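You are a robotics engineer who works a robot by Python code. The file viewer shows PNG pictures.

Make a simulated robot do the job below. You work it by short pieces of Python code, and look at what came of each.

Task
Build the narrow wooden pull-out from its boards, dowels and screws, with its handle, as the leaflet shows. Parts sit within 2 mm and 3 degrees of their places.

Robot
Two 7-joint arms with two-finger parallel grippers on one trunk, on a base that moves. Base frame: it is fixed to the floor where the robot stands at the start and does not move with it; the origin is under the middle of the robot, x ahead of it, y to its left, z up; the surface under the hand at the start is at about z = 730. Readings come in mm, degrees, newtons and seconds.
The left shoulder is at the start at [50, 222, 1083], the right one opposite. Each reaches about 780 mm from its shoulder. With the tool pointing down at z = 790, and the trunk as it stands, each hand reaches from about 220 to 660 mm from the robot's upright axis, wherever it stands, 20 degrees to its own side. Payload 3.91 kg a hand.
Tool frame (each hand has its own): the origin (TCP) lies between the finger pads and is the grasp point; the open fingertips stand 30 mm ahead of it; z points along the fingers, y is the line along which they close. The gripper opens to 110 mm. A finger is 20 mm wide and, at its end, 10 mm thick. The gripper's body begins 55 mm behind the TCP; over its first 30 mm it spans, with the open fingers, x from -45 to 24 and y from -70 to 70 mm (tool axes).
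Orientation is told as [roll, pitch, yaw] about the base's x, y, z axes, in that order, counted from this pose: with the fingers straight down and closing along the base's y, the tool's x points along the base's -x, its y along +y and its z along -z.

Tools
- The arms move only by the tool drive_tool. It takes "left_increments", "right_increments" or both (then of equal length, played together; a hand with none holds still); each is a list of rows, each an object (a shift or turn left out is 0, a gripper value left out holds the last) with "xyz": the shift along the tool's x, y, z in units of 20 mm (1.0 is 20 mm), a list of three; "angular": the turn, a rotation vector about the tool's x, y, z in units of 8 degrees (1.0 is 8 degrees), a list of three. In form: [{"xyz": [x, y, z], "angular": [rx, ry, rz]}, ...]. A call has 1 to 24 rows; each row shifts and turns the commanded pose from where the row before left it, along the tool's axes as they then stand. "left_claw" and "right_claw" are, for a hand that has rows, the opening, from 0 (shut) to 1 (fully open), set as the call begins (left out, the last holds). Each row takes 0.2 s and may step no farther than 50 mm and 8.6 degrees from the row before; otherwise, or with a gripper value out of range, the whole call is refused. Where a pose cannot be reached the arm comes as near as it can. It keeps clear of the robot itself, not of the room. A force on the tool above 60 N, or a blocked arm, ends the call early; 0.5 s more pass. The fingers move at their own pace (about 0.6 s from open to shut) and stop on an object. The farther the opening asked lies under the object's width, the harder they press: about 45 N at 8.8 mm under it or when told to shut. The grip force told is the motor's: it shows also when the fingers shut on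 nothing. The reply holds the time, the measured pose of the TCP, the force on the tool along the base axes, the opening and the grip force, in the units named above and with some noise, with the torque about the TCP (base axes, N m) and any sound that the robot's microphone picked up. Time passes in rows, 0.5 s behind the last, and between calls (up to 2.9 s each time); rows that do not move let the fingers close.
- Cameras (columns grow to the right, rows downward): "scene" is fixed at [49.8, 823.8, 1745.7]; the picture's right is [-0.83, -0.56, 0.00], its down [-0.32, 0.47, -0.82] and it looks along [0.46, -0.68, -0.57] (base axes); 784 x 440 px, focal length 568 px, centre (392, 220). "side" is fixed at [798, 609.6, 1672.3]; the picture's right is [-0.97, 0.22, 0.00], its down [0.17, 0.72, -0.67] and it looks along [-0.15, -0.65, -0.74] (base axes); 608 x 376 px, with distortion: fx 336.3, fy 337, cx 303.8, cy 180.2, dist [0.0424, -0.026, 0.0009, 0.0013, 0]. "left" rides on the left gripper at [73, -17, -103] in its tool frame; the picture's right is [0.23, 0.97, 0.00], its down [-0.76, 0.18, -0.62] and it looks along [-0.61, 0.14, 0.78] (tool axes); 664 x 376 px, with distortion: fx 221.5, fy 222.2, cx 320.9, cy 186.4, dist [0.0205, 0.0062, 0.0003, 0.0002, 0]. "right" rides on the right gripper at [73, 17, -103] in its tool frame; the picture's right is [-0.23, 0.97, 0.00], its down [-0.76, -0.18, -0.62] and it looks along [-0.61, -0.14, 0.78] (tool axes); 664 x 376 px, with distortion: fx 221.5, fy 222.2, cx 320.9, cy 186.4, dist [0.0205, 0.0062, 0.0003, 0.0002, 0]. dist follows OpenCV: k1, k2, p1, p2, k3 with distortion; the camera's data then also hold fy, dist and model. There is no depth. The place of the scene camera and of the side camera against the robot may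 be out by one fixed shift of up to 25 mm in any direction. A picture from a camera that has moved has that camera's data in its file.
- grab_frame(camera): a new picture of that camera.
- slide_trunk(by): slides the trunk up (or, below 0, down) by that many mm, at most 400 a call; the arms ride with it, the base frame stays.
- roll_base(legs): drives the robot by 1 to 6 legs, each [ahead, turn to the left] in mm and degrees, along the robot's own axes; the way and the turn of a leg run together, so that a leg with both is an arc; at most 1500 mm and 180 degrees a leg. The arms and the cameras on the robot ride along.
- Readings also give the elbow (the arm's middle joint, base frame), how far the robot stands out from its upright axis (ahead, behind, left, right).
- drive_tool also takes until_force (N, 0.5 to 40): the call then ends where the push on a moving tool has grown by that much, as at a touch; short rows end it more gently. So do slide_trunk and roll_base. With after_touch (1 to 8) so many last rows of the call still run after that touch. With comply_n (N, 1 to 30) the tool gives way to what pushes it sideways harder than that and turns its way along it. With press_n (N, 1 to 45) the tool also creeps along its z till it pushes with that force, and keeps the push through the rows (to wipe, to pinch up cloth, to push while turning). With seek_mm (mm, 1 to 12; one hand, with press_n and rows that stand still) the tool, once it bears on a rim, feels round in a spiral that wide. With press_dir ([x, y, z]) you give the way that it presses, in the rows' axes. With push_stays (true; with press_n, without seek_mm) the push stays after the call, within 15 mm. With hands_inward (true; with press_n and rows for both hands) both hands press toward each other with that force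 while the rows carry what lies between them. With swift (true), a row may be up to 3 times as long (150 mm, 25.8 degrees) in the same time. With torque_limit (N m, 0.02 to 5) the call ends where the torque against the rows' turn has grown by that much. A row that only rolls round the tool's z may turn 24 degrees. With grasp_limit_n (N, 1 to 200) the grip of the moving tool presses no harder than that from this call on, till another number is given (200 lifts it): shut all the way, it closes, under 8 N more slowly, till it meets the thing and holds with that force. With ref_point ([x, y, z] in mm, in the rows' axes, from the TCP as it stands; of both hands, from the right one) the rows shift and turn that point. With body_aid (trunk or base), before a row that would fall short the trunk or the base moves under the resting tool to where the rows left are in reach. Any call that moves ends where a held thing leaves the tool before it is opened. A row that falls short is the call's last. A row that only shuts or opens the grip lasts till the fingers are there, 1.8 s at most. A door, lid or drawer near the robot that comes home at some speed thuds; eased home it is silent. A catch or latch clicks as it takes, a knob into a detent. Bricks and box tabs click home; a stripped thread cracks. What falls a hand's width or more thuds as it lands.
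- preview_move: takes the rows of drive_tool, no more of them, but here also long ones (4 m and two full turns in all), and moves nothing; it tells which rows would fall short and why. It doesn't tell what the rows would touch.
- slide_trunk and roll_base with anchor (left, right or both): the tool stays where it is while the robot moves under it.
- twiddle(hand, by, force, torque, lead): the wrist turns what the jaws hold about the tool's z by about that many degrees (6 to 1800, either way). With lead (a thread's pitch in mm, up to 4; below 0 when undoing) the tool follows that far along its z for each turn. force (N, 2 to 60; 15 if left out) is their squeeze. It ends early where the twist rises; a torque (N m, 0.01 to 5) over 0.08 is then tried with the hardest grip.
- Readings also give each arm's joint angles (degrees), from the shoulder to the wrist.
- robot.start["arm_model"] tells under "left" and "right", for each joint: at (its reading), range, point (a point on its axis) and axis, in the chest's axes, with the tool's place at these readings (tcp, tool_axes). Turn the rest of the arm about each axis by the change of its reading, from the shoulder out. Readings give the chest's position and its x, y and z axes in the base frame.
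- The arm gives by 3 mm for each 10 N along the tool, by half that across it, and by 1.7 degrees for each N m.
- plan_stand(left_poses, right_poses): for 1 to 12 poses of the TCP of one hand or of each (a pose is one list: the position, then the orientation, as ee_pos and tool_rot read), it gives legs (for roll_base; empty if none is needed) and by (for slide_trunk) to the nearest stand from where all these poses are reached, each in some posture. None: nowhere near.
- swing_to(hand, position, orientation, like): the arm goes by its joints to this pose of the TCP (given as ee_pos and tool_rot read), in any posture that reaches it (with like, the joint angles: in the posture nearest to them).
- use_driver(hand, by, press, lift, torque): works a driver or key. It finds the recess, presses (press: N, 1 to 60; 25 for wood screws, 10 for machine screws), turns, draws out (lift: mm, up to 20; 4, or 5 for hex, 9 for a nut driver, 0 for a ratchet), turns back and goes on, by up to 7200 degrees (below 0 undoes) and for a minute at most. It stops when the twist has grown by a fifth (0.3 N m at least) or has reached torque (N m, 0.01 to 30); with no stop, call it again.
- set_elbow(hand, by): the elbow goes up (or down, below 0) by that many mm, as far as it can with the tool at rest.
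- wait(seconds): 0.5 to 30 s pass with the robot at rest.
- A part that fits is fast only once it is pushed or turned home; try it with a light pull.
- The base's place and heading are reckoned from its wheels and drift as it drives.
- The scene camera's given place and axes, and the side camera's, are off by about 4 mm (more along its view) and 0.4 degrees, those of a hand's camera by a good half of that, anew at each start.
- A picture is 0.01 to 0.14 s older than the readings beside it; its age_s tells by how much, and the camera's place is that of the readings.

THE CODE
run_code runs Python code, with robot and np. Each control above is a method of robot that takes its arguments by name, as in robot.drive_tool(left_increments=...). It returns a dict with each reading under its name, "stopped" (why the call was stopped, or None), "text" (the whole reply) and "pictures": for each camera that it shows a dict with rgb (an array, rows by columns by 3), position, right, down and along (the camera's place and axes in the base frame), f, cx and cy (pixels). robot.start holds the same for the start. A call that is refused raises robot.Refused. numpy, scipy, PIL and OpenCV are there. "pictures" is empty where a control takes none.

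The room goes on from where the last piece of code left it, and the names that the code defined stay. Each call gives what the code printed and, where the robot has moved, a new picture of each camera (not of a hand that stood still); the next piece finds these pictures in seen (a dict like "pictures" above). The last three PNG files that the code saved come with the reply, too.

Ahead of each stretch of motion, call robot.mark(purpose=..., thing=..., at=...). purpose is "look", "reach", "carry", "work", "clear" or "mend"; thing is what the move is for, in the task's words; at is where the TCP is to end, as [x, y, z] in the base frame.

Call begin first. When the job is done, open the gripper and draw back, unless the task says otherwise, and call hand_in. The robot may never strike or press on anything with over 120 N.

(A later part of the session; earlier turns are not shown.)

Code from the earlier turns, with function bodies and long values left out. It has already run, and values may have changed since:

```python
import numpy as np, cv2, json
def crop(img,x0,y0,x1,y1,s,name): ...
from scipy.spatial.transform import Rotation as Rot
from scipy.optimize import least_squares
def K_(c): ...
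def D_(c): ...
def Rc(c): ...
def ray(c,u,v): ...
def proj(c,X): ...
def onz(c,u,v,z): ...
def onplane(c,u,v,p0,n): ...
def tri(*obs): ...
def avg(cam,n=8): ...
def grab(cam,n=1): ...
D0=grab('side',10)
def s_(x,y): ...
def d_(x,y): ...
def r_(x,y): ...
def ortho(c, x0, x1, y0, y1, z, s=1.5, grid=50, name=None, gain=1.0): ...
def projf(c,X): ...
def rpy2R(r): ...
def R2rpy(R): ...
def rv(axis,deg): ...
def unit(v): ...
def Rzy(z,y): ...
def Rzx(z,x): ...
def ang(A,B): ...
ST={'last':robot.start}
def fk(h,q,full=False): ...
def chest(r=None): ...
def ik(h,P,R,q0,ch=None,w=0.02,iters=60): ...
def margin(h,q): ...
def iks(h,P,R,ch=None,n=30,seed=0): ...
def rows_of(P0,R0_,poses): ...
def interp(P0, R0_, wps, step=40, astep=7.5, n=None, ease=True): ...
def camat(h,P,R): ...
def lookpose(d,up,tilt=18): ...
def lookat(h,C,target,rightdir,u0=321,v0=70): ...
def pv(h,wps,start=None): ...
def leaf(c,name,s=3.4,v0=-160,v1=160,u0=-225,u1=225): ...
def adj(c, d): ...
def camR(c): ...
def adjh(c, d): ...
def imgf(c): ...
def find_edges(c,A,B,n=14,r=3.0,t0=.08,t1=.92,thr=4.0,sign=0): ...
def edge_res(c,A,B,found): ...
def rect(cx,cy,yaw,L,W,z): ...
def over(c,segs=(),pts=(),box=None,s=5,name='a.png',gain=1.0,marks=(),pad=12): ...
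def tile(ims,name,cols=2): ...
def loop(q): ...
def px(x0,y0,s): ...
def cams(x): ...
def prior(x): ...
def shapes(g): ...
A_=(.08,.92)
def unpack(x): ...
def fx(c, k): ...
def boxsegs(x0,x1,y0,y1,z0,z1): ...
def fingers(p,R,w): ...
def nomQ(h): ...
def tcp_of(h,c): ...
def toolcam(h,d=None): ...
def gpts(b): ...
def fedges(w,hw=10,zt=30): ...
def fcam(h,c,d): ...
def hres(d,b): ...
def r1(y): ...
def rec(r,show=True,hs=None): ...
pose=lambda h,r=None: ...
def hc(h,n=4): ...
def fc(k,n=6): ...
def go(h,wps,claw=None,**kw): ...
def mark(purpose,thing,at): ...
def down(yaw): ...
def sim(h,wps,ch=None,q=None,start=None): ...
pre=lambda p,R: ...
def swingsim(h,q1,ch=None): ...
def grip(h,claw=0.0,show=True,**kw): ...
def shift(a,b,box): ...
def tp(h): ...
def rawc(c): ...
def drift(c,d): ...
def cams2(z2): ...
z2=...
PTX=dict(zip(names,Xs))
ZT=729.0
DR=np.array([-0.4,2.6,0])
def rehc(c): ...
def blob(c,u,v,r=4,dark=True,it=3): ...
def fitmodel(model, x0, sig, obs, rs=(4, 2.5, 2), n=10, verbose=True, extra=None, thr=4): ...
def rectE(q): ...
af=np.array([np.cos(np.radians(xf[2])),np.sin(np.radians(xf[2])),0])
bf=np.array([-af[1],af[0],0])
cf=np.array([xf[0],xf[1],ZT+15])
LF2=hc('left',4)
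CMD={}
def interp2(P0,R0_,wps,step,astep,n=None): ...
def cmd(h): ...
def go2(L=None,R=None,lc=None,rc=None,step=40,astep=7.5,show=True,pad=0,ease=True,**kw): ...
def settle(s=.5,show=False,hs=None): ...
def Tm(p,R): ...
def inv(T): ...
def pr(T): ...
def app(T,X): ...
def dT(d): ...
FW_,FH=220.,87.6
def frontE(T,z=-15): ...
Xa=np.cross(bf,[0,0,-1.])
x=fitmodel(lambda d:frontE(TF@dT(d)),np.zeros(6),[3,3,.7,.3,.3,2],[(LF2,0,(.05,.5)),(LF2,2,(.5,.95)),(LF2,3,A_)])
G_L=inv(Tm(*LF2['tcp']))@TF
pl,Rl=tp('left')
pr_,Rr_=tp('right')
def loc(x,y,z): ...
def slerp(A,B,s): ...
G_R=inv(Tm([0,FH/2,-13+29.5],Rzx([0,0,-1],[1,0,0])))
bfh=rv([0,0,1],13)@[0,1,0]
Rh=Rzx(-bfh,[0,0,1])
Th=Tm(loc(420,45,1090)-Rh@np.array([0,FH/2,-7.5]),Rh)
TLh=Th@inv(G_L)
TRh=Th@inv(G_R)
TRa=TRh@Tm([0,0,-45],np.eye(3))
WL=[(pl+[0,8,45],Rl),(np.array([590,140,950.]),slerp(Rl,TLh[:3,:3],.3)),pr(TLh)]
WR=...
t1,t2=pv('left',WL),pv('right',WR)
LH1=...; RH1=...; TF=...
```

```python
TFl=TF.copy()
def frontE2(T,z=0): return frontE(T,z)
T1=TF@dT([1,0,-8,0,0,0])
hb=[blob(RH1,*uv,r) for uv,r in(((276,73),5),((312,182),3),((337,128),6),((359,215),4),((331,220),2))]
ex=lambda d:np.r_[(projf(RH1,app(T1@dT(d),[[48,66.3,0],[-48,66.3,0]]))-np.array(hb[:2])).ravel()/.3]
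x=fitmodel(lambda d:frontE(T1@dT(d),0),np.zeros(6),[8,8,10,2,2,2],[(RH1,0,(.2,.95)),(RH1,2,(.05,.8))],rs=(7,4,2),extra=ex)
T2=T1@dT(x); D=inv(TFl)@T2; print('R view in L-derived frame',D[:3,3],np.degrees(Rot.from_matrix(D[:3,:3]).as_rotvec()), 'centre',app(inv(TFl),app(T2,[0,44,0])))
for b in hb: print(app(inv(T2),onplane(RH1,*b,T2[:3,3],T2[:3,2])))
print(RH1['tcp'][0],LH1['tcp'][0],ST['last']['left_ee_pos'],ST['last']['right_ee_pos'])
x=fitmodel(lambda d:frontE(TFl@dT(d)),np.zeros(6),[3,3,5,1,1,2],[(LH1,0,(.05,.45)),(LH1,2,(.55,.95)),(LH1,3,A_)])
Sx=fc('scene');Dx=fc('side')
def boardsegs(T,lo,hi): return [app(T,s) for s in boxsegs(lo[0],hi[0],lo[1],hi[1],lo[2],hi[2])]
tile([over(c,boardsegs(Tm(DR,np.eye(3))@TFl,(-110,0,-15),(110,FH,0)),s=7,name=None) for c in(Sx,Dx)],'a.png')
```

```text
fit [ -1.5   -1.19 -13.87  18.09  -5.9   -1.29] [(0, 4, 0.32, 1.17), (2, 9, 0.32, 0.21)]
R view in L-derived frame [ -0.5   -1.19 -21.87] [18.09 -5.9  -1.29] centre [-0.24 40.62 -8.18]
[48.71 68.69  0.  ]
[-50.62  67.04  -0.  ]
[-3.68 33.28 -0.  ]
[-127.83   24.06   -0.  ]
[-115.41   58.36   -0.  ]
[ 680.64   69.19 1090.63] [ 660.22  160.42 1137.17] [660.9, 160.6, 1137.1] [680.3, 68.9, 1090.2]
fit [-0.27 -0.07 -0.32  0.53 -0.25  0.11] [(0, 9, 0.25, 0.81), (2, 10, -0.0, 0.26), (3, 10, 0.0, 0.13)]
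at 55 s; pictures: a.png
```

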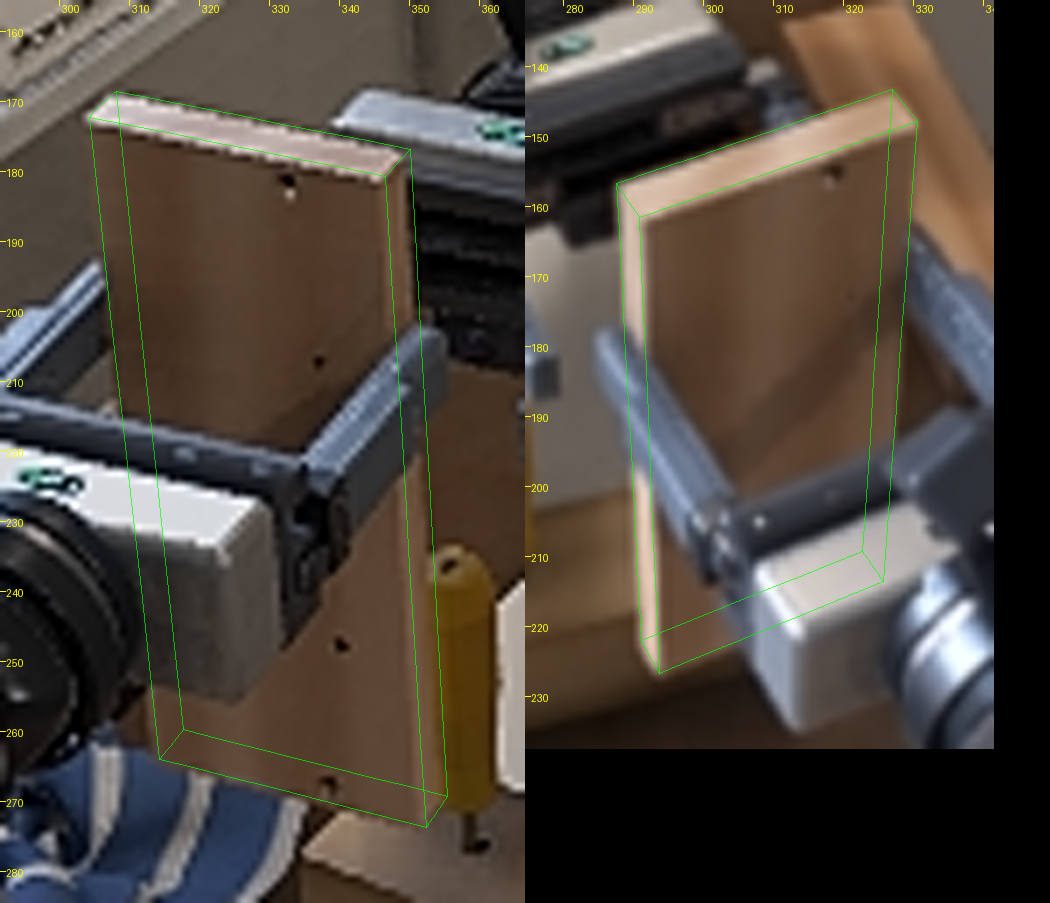

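```python
print(hb)
P3=np.array([[48,66.3,0],[-48,66.3,0],[-102.5,58.5,0],[-110,FH,0],[-110,0,0]]); P2=np.array([hb[0],hb[1],hb[4],(307.3,226.2),(386.3,213.5)])
print(projf(RH1,app(TFl,P3))-P2)
f=lambda d:np.r_[((projf(RH1,app(TFl@dT(d),P3))-P2)/np.array([.2,.2,.3,.6,.6])[:,None]).ravel(),d/[8,8,10,2,2,2]]
s=least_squares(f,np.zeros(6)); print(s.x,s.fun[:10]); T1=TFl@dT(s.x)
over(RH1,[np.array(v) for v in frontE(T1,0).values()],pts=app(T1,P3),box=(200,0,420,240),s=4,name='a.png')
tile([over(c,[x_+DR for x_ in fingers(*RH1['tcp'],110)+fingers(*LH1['tcp'],87)],s=7,name=None) for c in(Sx,Dx)],'b.png')
```

```text
[array([276.37,  72.8 ]), array([312.19, 182.41]), array([337.87, 127.14]), array([358.89, 215.38]), array([331.25, 219.8 ])]
[[-4.61  0.64]
 [-2.81  2.25]
 [-1.69  2.58]
 [-1.95  4.71]
 [-0.95  5.11]]
[-0.75 -2.68 -3.24  1.15 -1.48 -0.31] [ 0.03 -0.04 -0.31  0.19  0.57 -2.41  0.19  2.64 -0.41  1.8 ]
at 55 s; pictures: a.png, b.png
```

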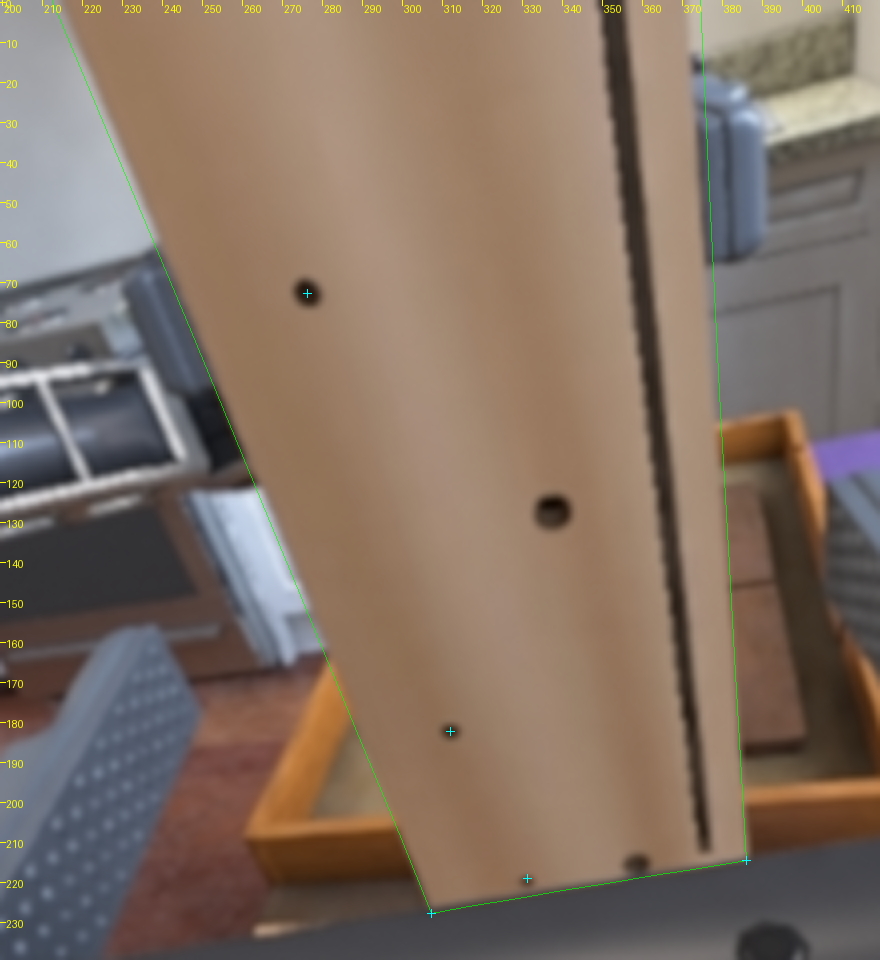

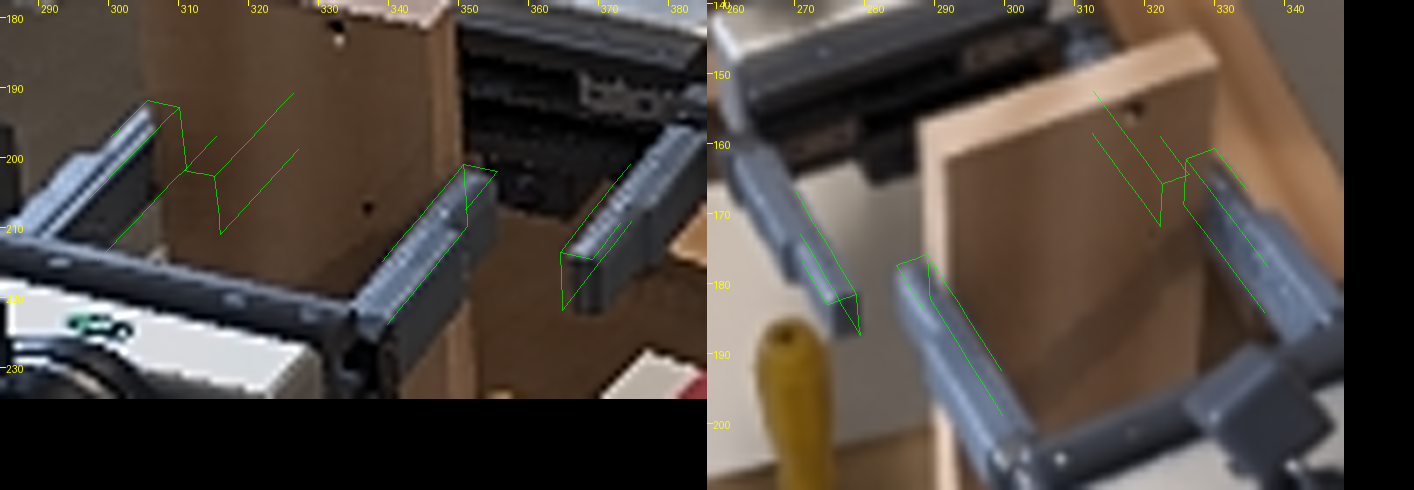

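```python
def mdl(d):
    T=T1@dT(d[:6]); q=app(T,[[110,0,0],[-110,0,0],[-110,FH+d[6],0],[110,FH+d[6],0]]); return rectE(q)
ex=lambda d:((projf(RH1,app(T1@dT(d[:6]),P3[:3]+[[0,d[7],0],[0,d[7],0],[0,d[7],0]]))-P2[:3])/.25).ravel()
x=fitmodel(mdl,np.zeros(8),[8,8,10,3,3,2,.5,.5],[(RH1,0,(.08,.95)),(RH1,2,(.03,.3)),(RH1,2,(.62,.92))],rs=(4.5,3,2),extra=ex)
T2=T1@dT(x[:6]); D=inv(TFl)@T2; print(ex(x),np.degrees(Rot.from_matrix(D[:3,:3]).as_rotvec()), 'centre',app(inv(TFl),app(T2,[0,44,0])))
for b in hb: print(app(inv(T2),onplane(RH1,*b,T2[:3,3],T2[:3,2])))
over(RH1,[np.array(v) for v in mdl(x).values()],pts=app(T2,P3),box=(200,0,420,240),s=4,name='a.png')
```

```text
fit [-0.38  0.4  -2.22 -0.46  1.8   0.34 -0.09  0.21] [(0, 8, -0.03, 0.2), (2, 8, 0.02, 0.09), (2, 9, -0.02, 0.22)]
[ 0.02  0.11 -0.75 -0.43  1.26  0.25] [0.69 0.32 0.05] centre [-1.11 41.76 -4.94]
[48.02 66.51  0.  ]
[-48.18  66.39  -0.  ]
[ 0.15 32.66 -0.  ]
[-102.69   28.87    0.  ]
[-102.35   59.05   -0.  ]
at 55 s; pictures: a.png
```

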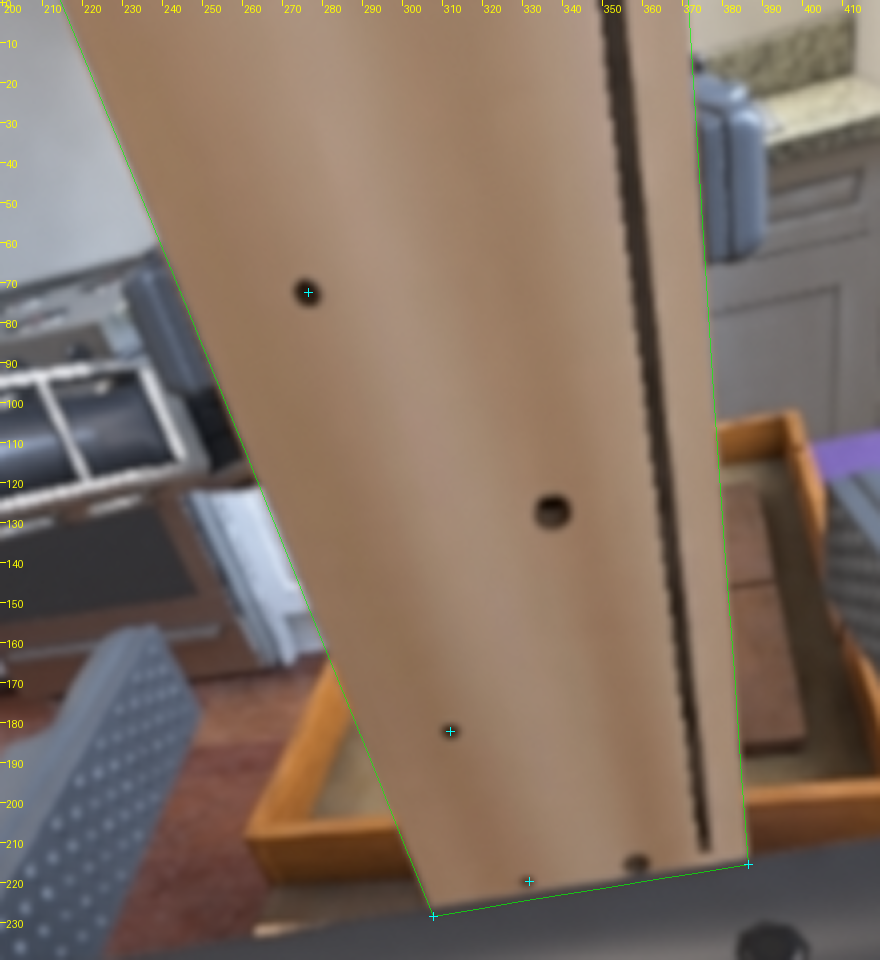

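```python
TRh=T2@inv(G_R); mark('reach','front board',TRh[:3,3])
go('right',[pr(TRh)],step=25)
grip('right')
```

```text
t=55.6 stopped=None
  R p=[ 671.1  116.6 1090.1] rpy=[-10.5  89.7 -87.2] F=[-0.7, -0.8, 1.3] T=[-0.01, 0.01, -0.01] w=109.5 g=0.1 q=[72, 41, -66, 107, -35, 33, -61] el=[618, -330, 1021]
  | stops so far: 1
  err right [ 0.84  1.96 -1.66] 0.32
t=56.8 stopped=None
  R p=[ 672.2  117.1 1090.3] rpy=[ -60.1   89.8 -136.8] F=[1.5, -0.1, -0.4] T=[-0.01, 0.06, -0.05] w=86.4 g=44.7 q=[71, 40, -66, 107, -35, 33, -61] el=[615, -330, 1017]
  | stops so far: 1
at 57 s; pictures: scene, right, side
```

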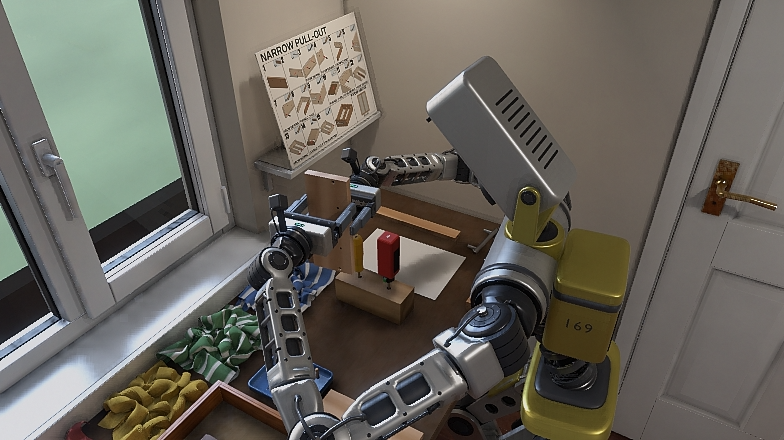

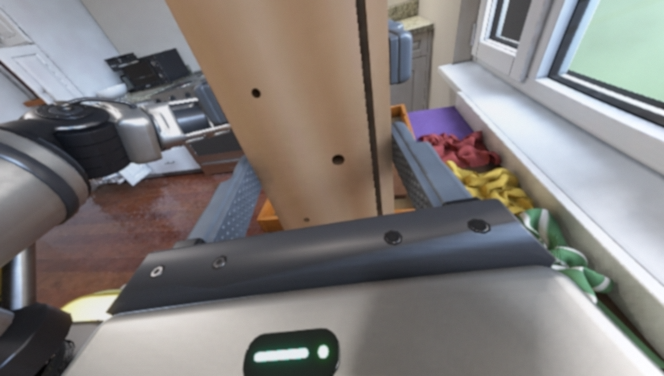

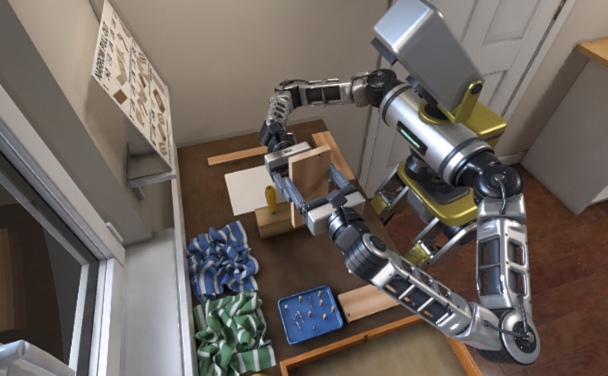

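```python
pl,Rl=cmd('left'); pr_,Rr_=cmd('right')
mark('clear','front board',pl-Rl[:,2]*60)
grip('left',1.0,False)
hd=ST['last']['robot x, y, heading'][2]
WL=[(pl-Rl[:,2]*70,Rl),(loc(390,300,1060),down(hd-10))]
WR=[(pr_-Rr_[:,2]*10,Rr_),(loc(440,30,1065),down(hd+12.7-90))]
t1,t2=pv('left',WL),pv('right',WR); print(t1,t2); sim('left',WL); sim('right',WR)
if 'short' not in t1+t2:
    go2(L=WL[:1],step=35,ease=False,show=False)
    mark('carry','front board',[400,100,761])
    go2(L=WL[1:],R=WR)
    RH2=hc('right',4)
    r=rec(robot.roll_base(legs=[[-75,-42],[-60,22]])); CMD.clear(); print(r['robot x, y, heading'])
```

```text
every row is in reach every row is in reach
  sim left q [ 108.   63.  -81.  106.  106. -112.   36.] err 0.0 minmargin 2 elbow [ 355.  515. 1137.] y 489.0 515.0 zmin 1019.0
  sim right q [ 120.    5. -100.   73.  -59.   92.  -36.] err 0.0 minmargin 23 elbow [ 613. -152. 1234.] y -336.0 -152.0 zmin 1018.0
t=62.5 stopped=None
  L p=[ 583.9  379.8 1060.3] rpy=[0.3 0.1 1.6] F=[-0.2, -1.0, 0.3] T=[0.04, -0.02, 0.05] w=110.0 g=0.0 q=[111, 63, -84, 105, 106, -111, 36] el=[357, 511, 1139]
  R p=[ 688.4  124.3 1066.1] rpy=[  0.    0.2 -65.7] F=[-1.1, 0.1, 0.6] T=[-0.04, 0.0, 0.04] w=86.4 g=44.6 q=[120, 5, -100, 74, -59, 92, -36] el=[611, -153, 1233]
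  | stops so far: 1
  err left [ 0.27 -0.07 -0.31] 0.32
  err right [-0.19  1.36 -1.07] 0.22
t=66.3 stopped=None
  L p=[ 559.4  280.4 1061. ] rpy=[  0.    0.1 -17.6] F=[0.6, 0.9, -0.7] T=[-0.03, -0.02, -0.03] w=110.0 g=0.1 q=[110, 63, -84, 105, 106, -111, 36] el=[387, 485, 1140]
  R p=[ 573.8    7.9 1065.3] rpy=[  0.1   0.2 -85.3] F=[-0.3, -0.1, 0.1] T=[-0.05, -0.02, 0.03] w=86.4 g=45.0 q=[120, 5, -100, 73, -59, 92, -36] el=[408, -229, 1233]
  | stops so far: 1
[134.9, 41.1, -7.9]
at 66 s; pictures: scene, right, left, side
```

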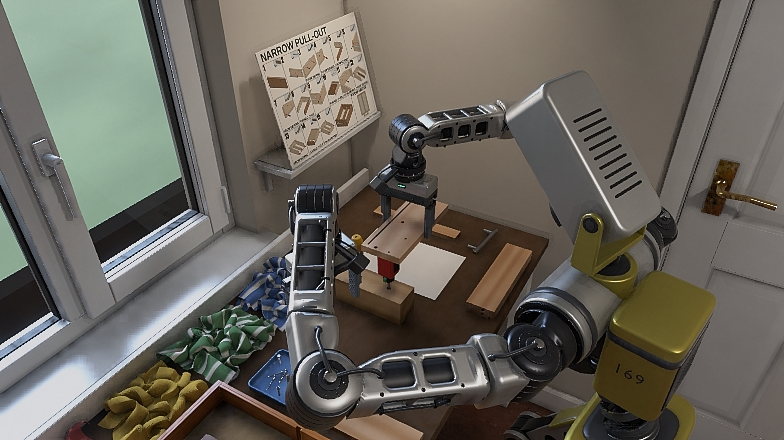

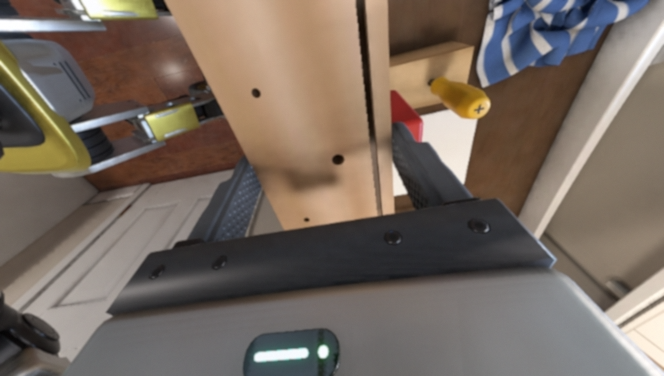

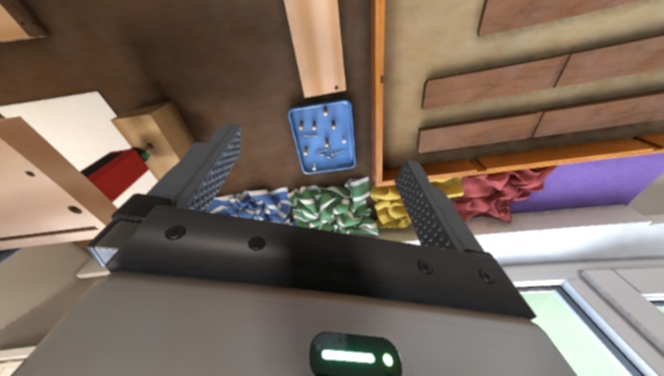

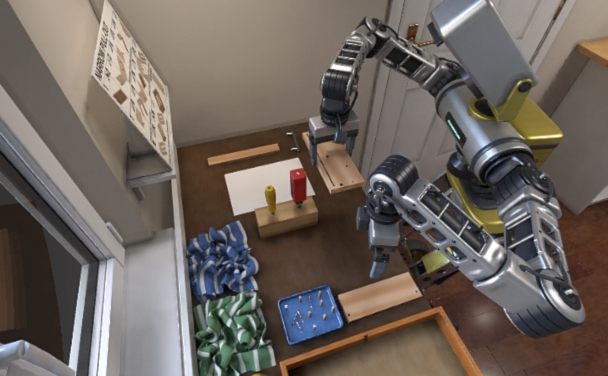

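```python
RH2=hc('right',6); TR=Tm(*RH2['tcp']); T1=TR@G_R
FP=np.array([[48,66.5,0],[-48,66.5,0],[0,32.7,0],[102.5,28.9,0],[-102.5,28.9,0],[102.5,59,0],[-102.5,59,0]])
hb=np.array([blob(RH2,*uv,r) for uv,r in(((256,93),6),((306,219),3),((338,159),7))])
ex=lambda d:((projf(RH2,app(T1@dT(d),FP[:3]))-hb)/np.array([.25,.25,.5])[:,None]).ravel()
x=fitmodel(lambda d:frontE(T1@dT(d),0),np.zeros(6),[4,4,4,1,1,1],[(RH2,0,(.3,.75)),(RH2,2,(.1,.35))],rs=(4,3,2),extra=ex); print(ex(x))
G_R=inv(TR)@T1@dT(x); print(G_R)
ty=unit([np.cos(np.radians(94.4)),np.sin(np.radians(94.4)),0]); tx=np.array([ty[1],-ty[0],0])
E0=np.array([386.,100,ZT])
Rst=np.stack([ty,-tx,[0,0,1.]],1)
TFs=Tm(E0+tx*58+[0,0,15],Rst); TRs=TFs@inv(G_R); print(TRs[:3,3],R2rpy(TRs[:3,:3]))
W=[(TRs[:3,3]+tx*65+[0,0,55],TRs[:3,:3])]
print(pv('right',W+[pr(TRs)])); sim('right',W+[pr(TRs)])
go('right',W); settle(); RE1=hc('right',6)
over(RE1,[np.array([E0-ty*200,E0+ty*150])],box=(0,0,440,260),s=3,name='a.png',gain=1.3)
```

```text
fit [-1.1   0.27 -1.19 -0.26  0.11 -0.11] [(0, 9, -0.02, 0.62), (2, 5, 0.16, 0.37)]
[ 0.04  0.3  -0.23 -0.44  0.22 -0.36]
[[ 1.    0.    0.   -1.1 ]
 [ 0.   -1.   -0.   43.53]
 [ 0.    0.   -1.   17.69]
 [ 0.    0.    0.    1.  ]]
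[400.43 102.09 761.89] [ -0.26   0.11 -85.49]
every row is in reach
  sim right q [ 100.  -17. -123.  100.  -86.   53.   10.] err 0.0 minmargin 6 elbow [ 442. -128. 1122.] y -229.0 -128.0 zmin 1122.0
t=69.2 stopped=None
  R p=[463.2 106.8 818.3] rpy=[ -0.5  -0.  -85.4] F=[0.0, 0.2, 1.1] T=[0.0, 0.0, 0.02] w=86.4 g=45.2 q=[102, -12, -116, 92, -77, 62, -5] el=[442, -147, 1137]
  | stops so far: 1
  err right [ 2.09  0.23 -1.4 ] 0.26
at 70 s; pictures: scene, right, side, a.png
```

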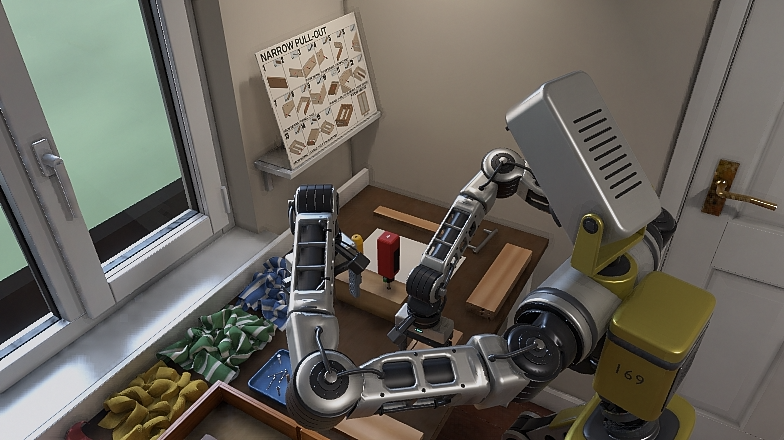

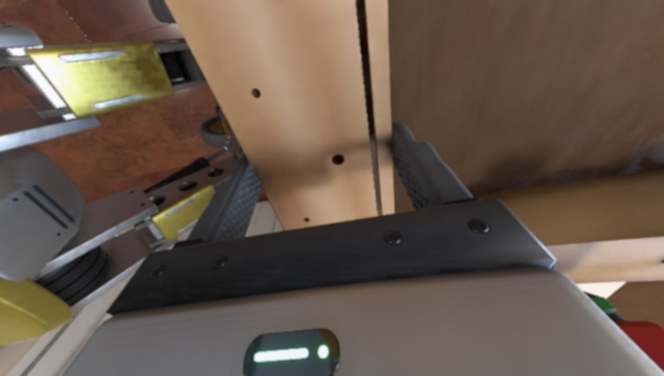

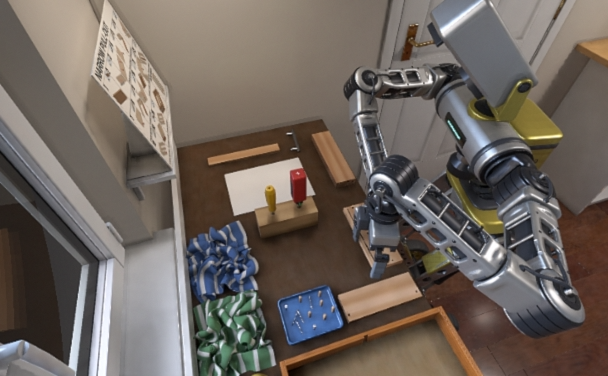

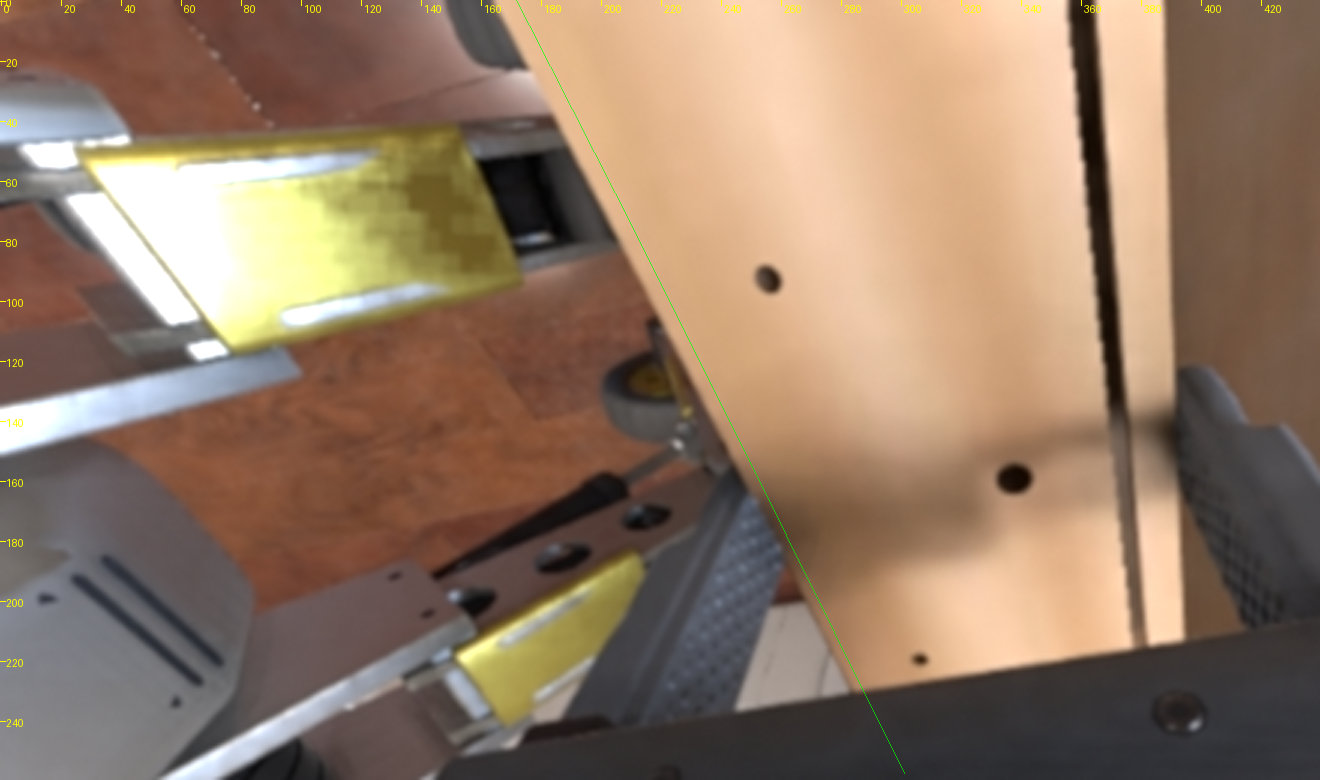

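```python
Sx=fc('scene');Dx=fc('side',10); C=cams2(z2)
def tedge(x): 
    d=np.array([np.cos(np.radians(x[1])),np.sin(np.radians(x[1])),0]); p=np.array([x[0],100,ZT]); return {0:(p-d*600,p+d*250)}
ims=[]
for c,box in((C['L0'],(130,50,260,110)),(C['R0'],(200,0,330,60)),(Dx,(365,190,440,310)),(fx(D0,'side'),(350,180,440,310))):
    ims.append(over(c,[np.array(tedge([386,94.4])[0])],box=box,s=5,name=None,gain=1.8))
tile(ims,'a.png')
TFn=Tm(*RE1['tcp'])@G_R
tile([over(c,boardsegs(TFn,(-110,0,-15),(110,FH,0)),s=8,name=None) for c in(Sx,Dx)],'b.png')
```

```text
at 70 s; pictures: a.png, b.png
```

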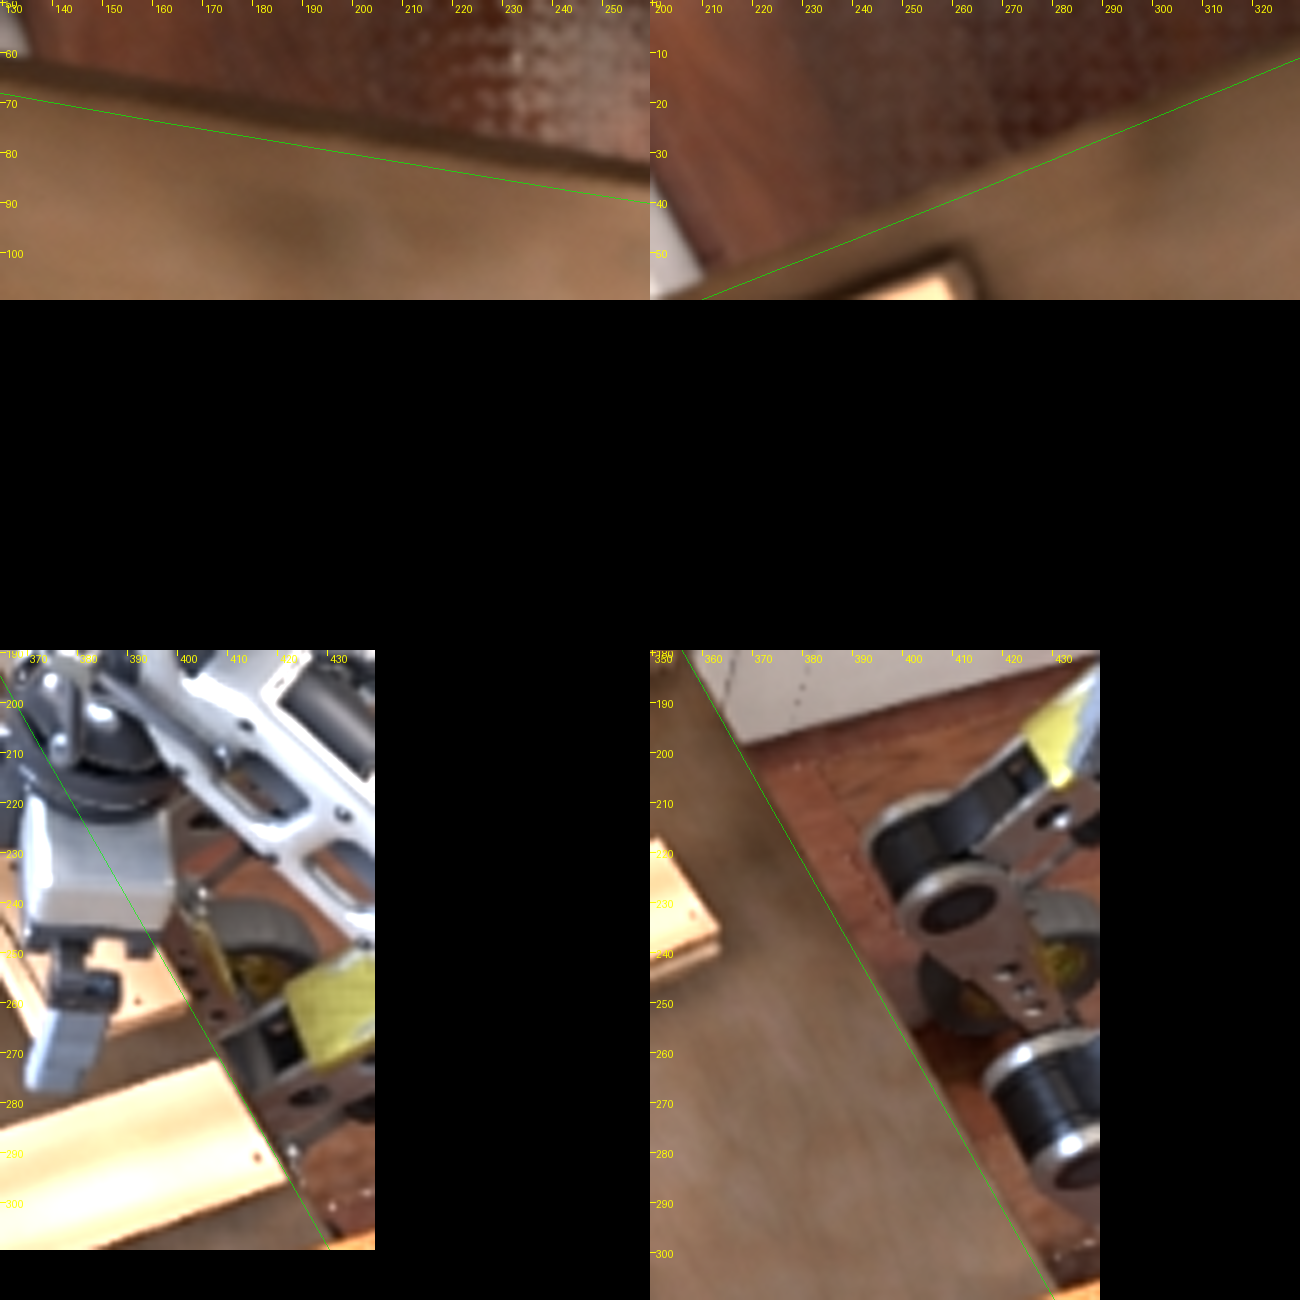

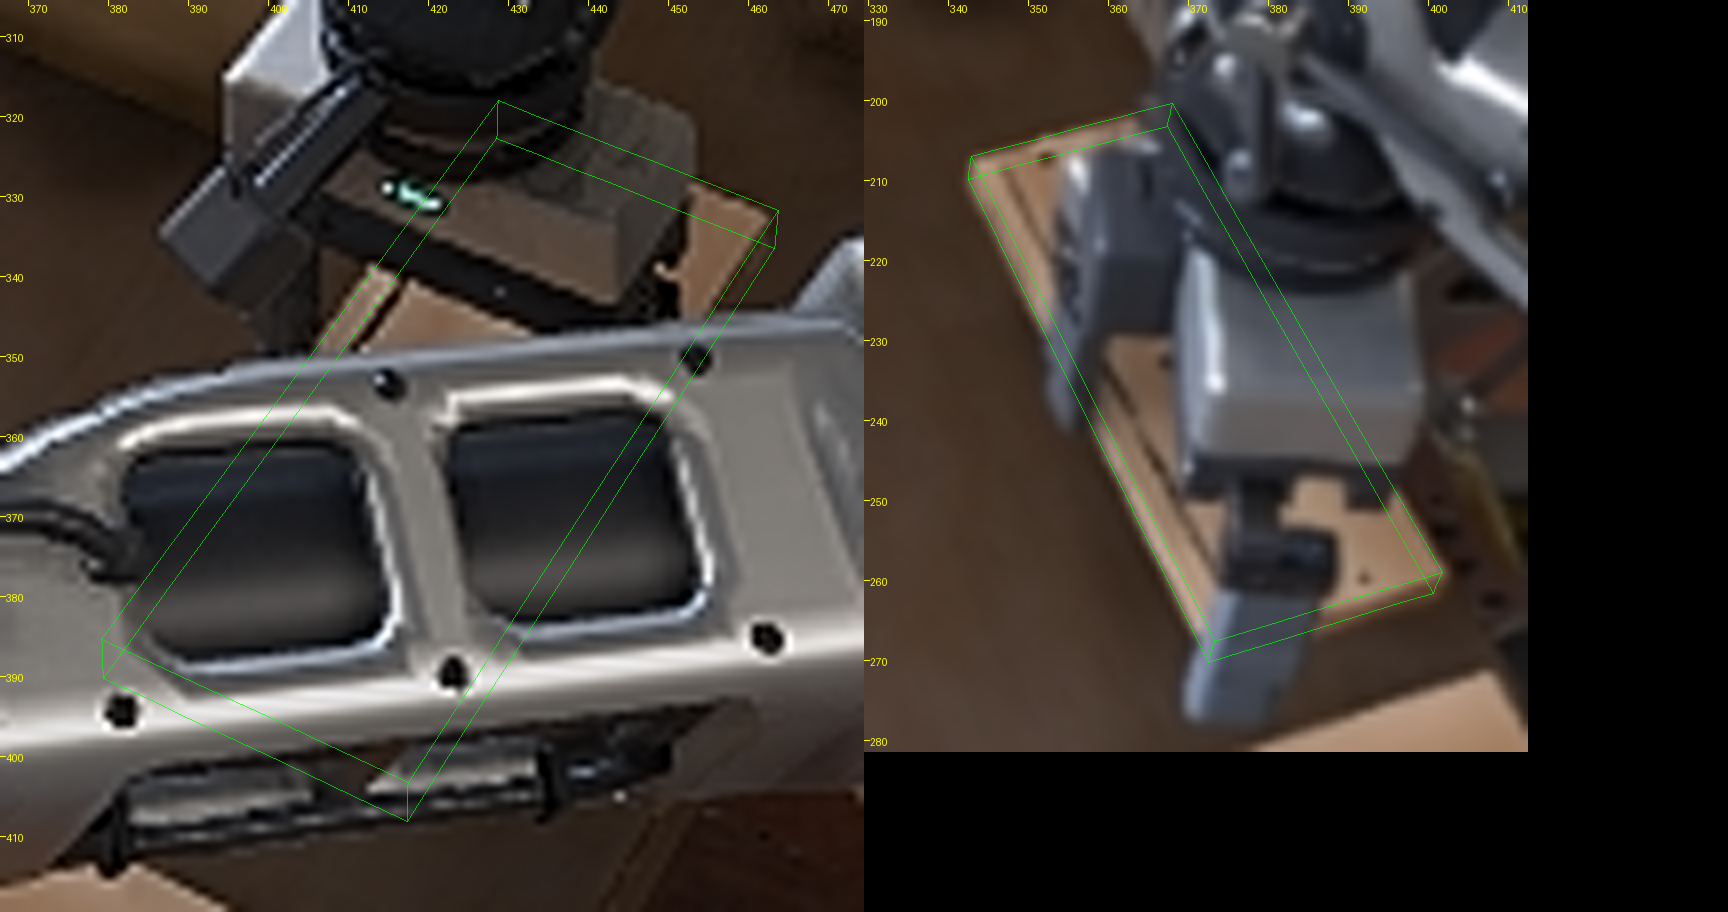

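```python
xe=fitmodel(tedge,[382,94.4],[5,1],[(C['L0'],0,(.55,.95)),(C['R0'],0,(.45,.72)),(fx(D0,'side'),0,(.3,.95))],rs=(2.5,2),n=14,thr=1.5)
xd=fitmodel(lambda d:frontE(Tm([d[0],d[1],0],np.eye(3))@TFn,0),[0,0],[4,4],[(Dx,0,(.08,.25)),(Dx,0,(.75,.92)),(Dx,2,(.85,.97)),(Dx,1,(.1,.6))],rs=(2,1.5),n=5)
over(C['RK1'],box=(110,175,190,262),s=9,name='a.png',gain=1.4)
```

```text
fit [382.1   94.76] [(0, 14, -0.2, 0.28), (0, 6, 0.55, 0.98), (0, 14, -0.09, 0.45)]
fit [5.49 1.71] [(0, 5, 0.06, 0.05), (0, 5, -0.11, 0.08), (2, 0), (1, 5, 0.02, 0.14)]
at 70 s; pictures: a.png
```

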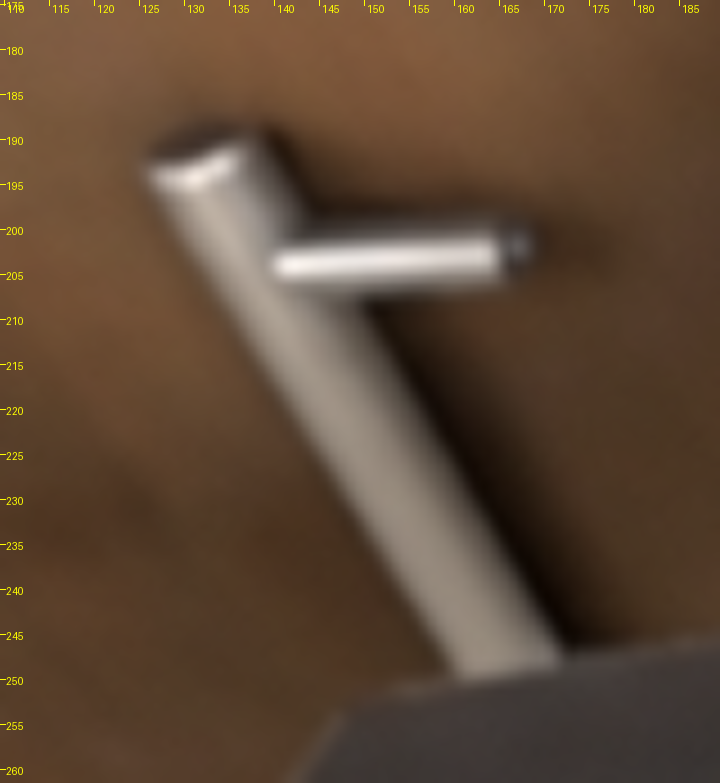

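```python
DR=np.array([2.,1.7,0])
ty=unit([np.cos(np.radians(94.6)),np.sin(np.radians(94.6)),0]); tx=np.array([ty[1],-ty[0],0]); E0=np.array([380.2,98,ZT])
Rst=np.stack([ty,-tx,[0,0,1.]],1); TFs=Tm(E0+tx*56.5+[0,0,15],Rst); TRs=TFs@inv(G_R); print(TRs[:3,3])
mark('carry','front board',TRs[:3,3])
go('right',[(TRs[:3,3]+[6,0,22],TRs[:3,:3]),(TRs[:3,3]+[0,0,6],TRs[:3,:3])],step=28)
go('right',[(TRs[:3,3]+[0,0,-3],TRs[:3,:3])],step=4.5,until_force=3,ease=False)
settle(show=True,hs=['right']); RE2=hc('right',4); TFn=Tm(*RE2['tcp'])@G_R; print(TFn,(TFn[:3,3]-E0)@tx)
Sx=fc('scene');Dx=fc('side',10)
tile([over(c,boardsegs(Tm(DR,np.eye(3))@TFn,(-110,0,-15),(110,FH,0))+[np.array([E0+DR-ty*150,E0+DR+ty*150])],s=6,name=None) for c in(Sx,Dx)],'b.png')
```

```text
[393.13 100.02 761.89]
t=71.1 stopped=None
  R p=[392.8 100.  769.7] rpy=[ -0.6  -0.1 -85.2] F=[-1.0, 0.0, -0.1] T=[-0.01, -0.05, 0.0] w=86.4 g=45.0 q=[95, -12, -118, 103, -91, 61, 12] el=[443, -146, 1100]
  | stops so far: 1
  err right [ 0.31 -0.   -1.79] 0.4
t=72.8 stopped=stopped in row 2 (right hand): the force on the tool changed by as much as was asked; the commanded pose now lies on the row's line, as far along as the tool got
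  R p=[391.8  99.7 761.7] rpy=[ -0.5  -0.1 -85.3] F=[-0.1, 1.3, 0.3] T=[-0.01, -0.01, 0.04] w=86.4 g=44.5 q=[94, -13, -119, 102, -92, 60, 12] el=[446, -143, 1094]
  | stops so far: 1 | stopped in row 2 (right hand): the force on the tool changed by as much as was asked; the commanded pose now lies on the row's line, as far along as the tool got
  err right [ 1.33  0.37 -2.82] 0.32
t=73.3 stopped=None
  R p=[391.8  99.7 761.7] rpy=[ -0.5  -0.1 -85.3] F=[-0.3, -0.7, 1.3] T=[-0.02, -0.02, 0.02] w=86.4 g=44.8 q=[94, -13, -119, 102, -92, 60, 12] el=[446, -143, 1094]
  | stops so far: 1
[[ -0.08  -1.     0.   435.14]
 [  1.    -0.08   0.   102.05]
 [ -0.     0.     1.   743.68]
 [  0.     0.     0.     1.  ]] 55.085362244459446
at 73 s; pictures: scene, right, side, b.png
```

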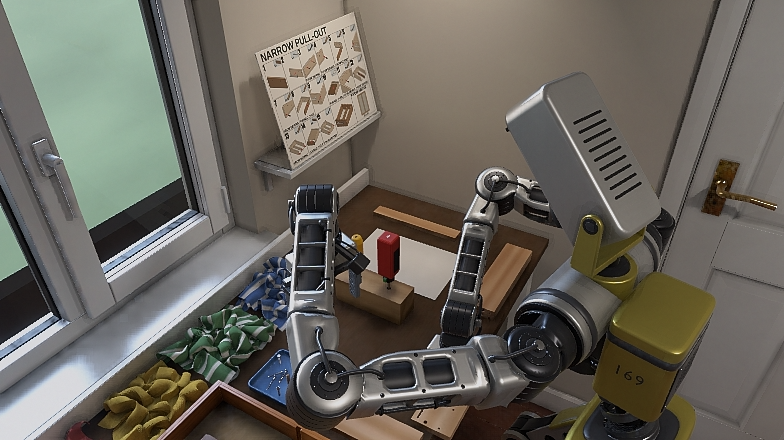

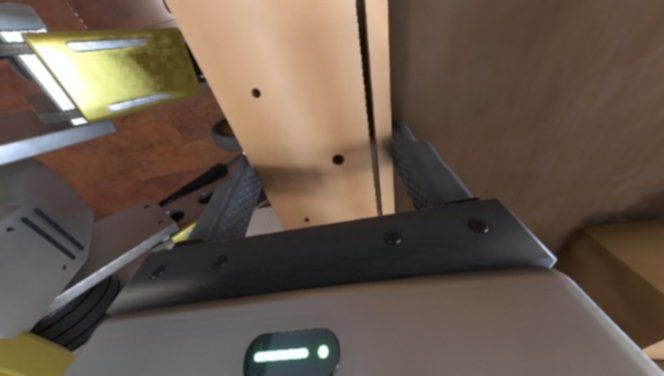

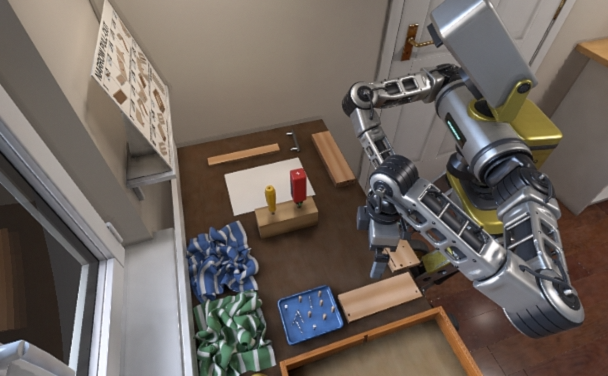

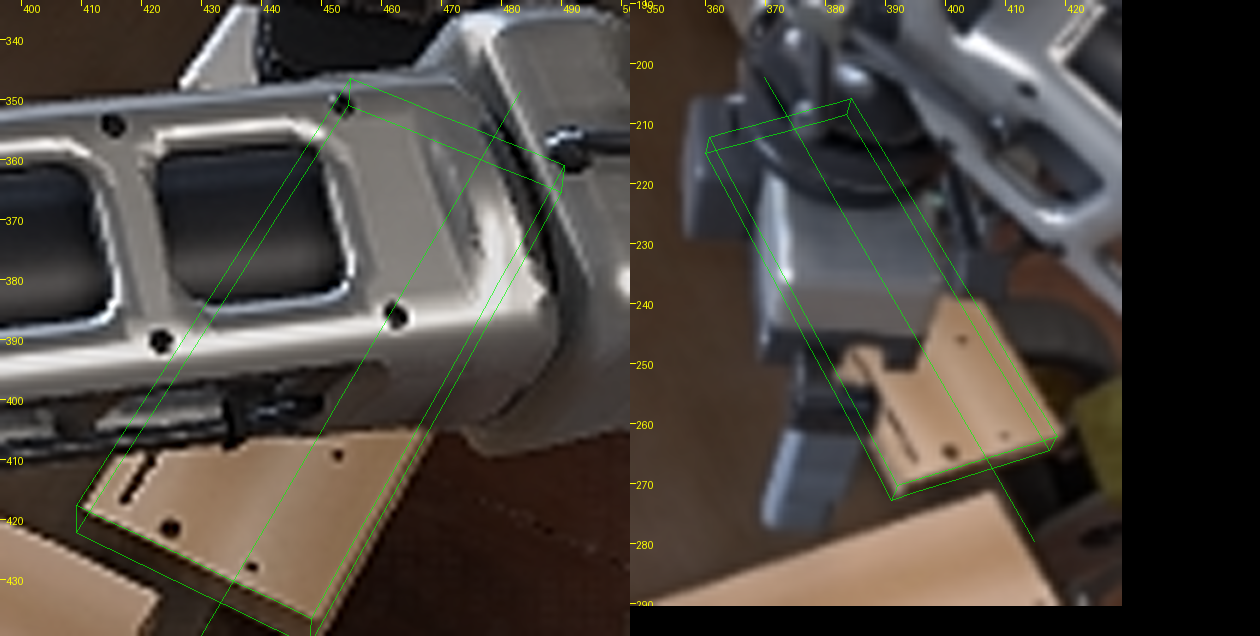

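```python
pr_,Rr_=tp('right'); mark('clear','front board',pr_+[0,0,70])
grip('right',0.98,False)
go('right',[(pr_+[5,-10,75],Rr_)],step=40); RE3=hc('right',6)
ms1=PTX['ms1']-DR; ms2=PTX['ms2']-DR; print(ms1,ms2)
RL=down(-20)
WL=[(ms1+RL[:,0]*25+[0,0,85],RL)]
Rh0=rv([1,0,0],10)@down(-90); print(Rh0[:,2])
WR=[(np.array([470,-120,880.]),down(-88)),(np.array([575,-415,840.]),Rh0)]
print(pv('left',WL),pv('right',WR)); sim('right',WR); sim('left',WL)
mark('reach','handle screw',ms1+[0,0,22])
go2(L=WL,R=WR,lc=0.25,rc=0.35); settle()
LS1=hc('left',8); RHa=hc('right',8)
over(LS1,box=(200,20,480,230),s=4.5,name='a.png'); over(RHa,box=(200,0,480,230),s=4,name='b.png'); over(RE3,box=(100,0,460,240),s=3,name='c.png')
```

```text
t=75.0 stopped=None
  R p=[398.   89.  837.5] rpy=[ -0.3  -0.3 -85.3] F=[1.0, 1.0, -0.3] T=[-0.01, -0.01, -0.02] w=107.4 g=0.1 q=[102, -7, -109, 109, -84, 66, 10] el=[447, -171, 1139]
  | stops so far: 1
  err right [-1.16  0.68 -0.79] 0.23
[690.27 315.   759.67] [751.52 248.83 758.47]
[ 0.    0.17 -0.98]
every row is in reach every row is in reach
  sim right q [ 100.   56. -118.   71.  -68.   73.  -89.] err 0.0 minmargin 21 elbow [ 297. -448. 1104.] y -453.0 -199.0 zmin 1104.0
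  sim left q [ 87.  58. -95.  84.  89. -83.  14.] err 0.0 minmargin 6 elbow [ 419.  467. 1072.] y 467.0 489.0 zmin 1072.0
t=78.3 stopped=None
  L p=[669.3 323.3 843.9] rpy=[  0.1   0.2 -20.2] F=[0.8, -0.1, 0.2] T=[-0.04, -0.01, 0.04] w=27.5 g=0.0 q=[86, 57, -94, 83, 88, -83, 13] el=[419, 465, 1067]
  R p=[ 577.1 -415.8  839.4] rpy=[  0.2  10.  -89.6] F=[-0.1, 0.4, -0.6] T=[-0.02, 0.01, 0.0] w=38.4 g=0.0 q=[98, 57, -116, 71, -69, 73, -89] el=[294, -450, 1101]
  | stops so far: 1
  err left [-2.47  0.29  0.76] 0.28
  err right [-2.13  0.77  0.64] 0.4
at 79 s; pictures: scene, right, left, side, a.png, b.png, c.png
```

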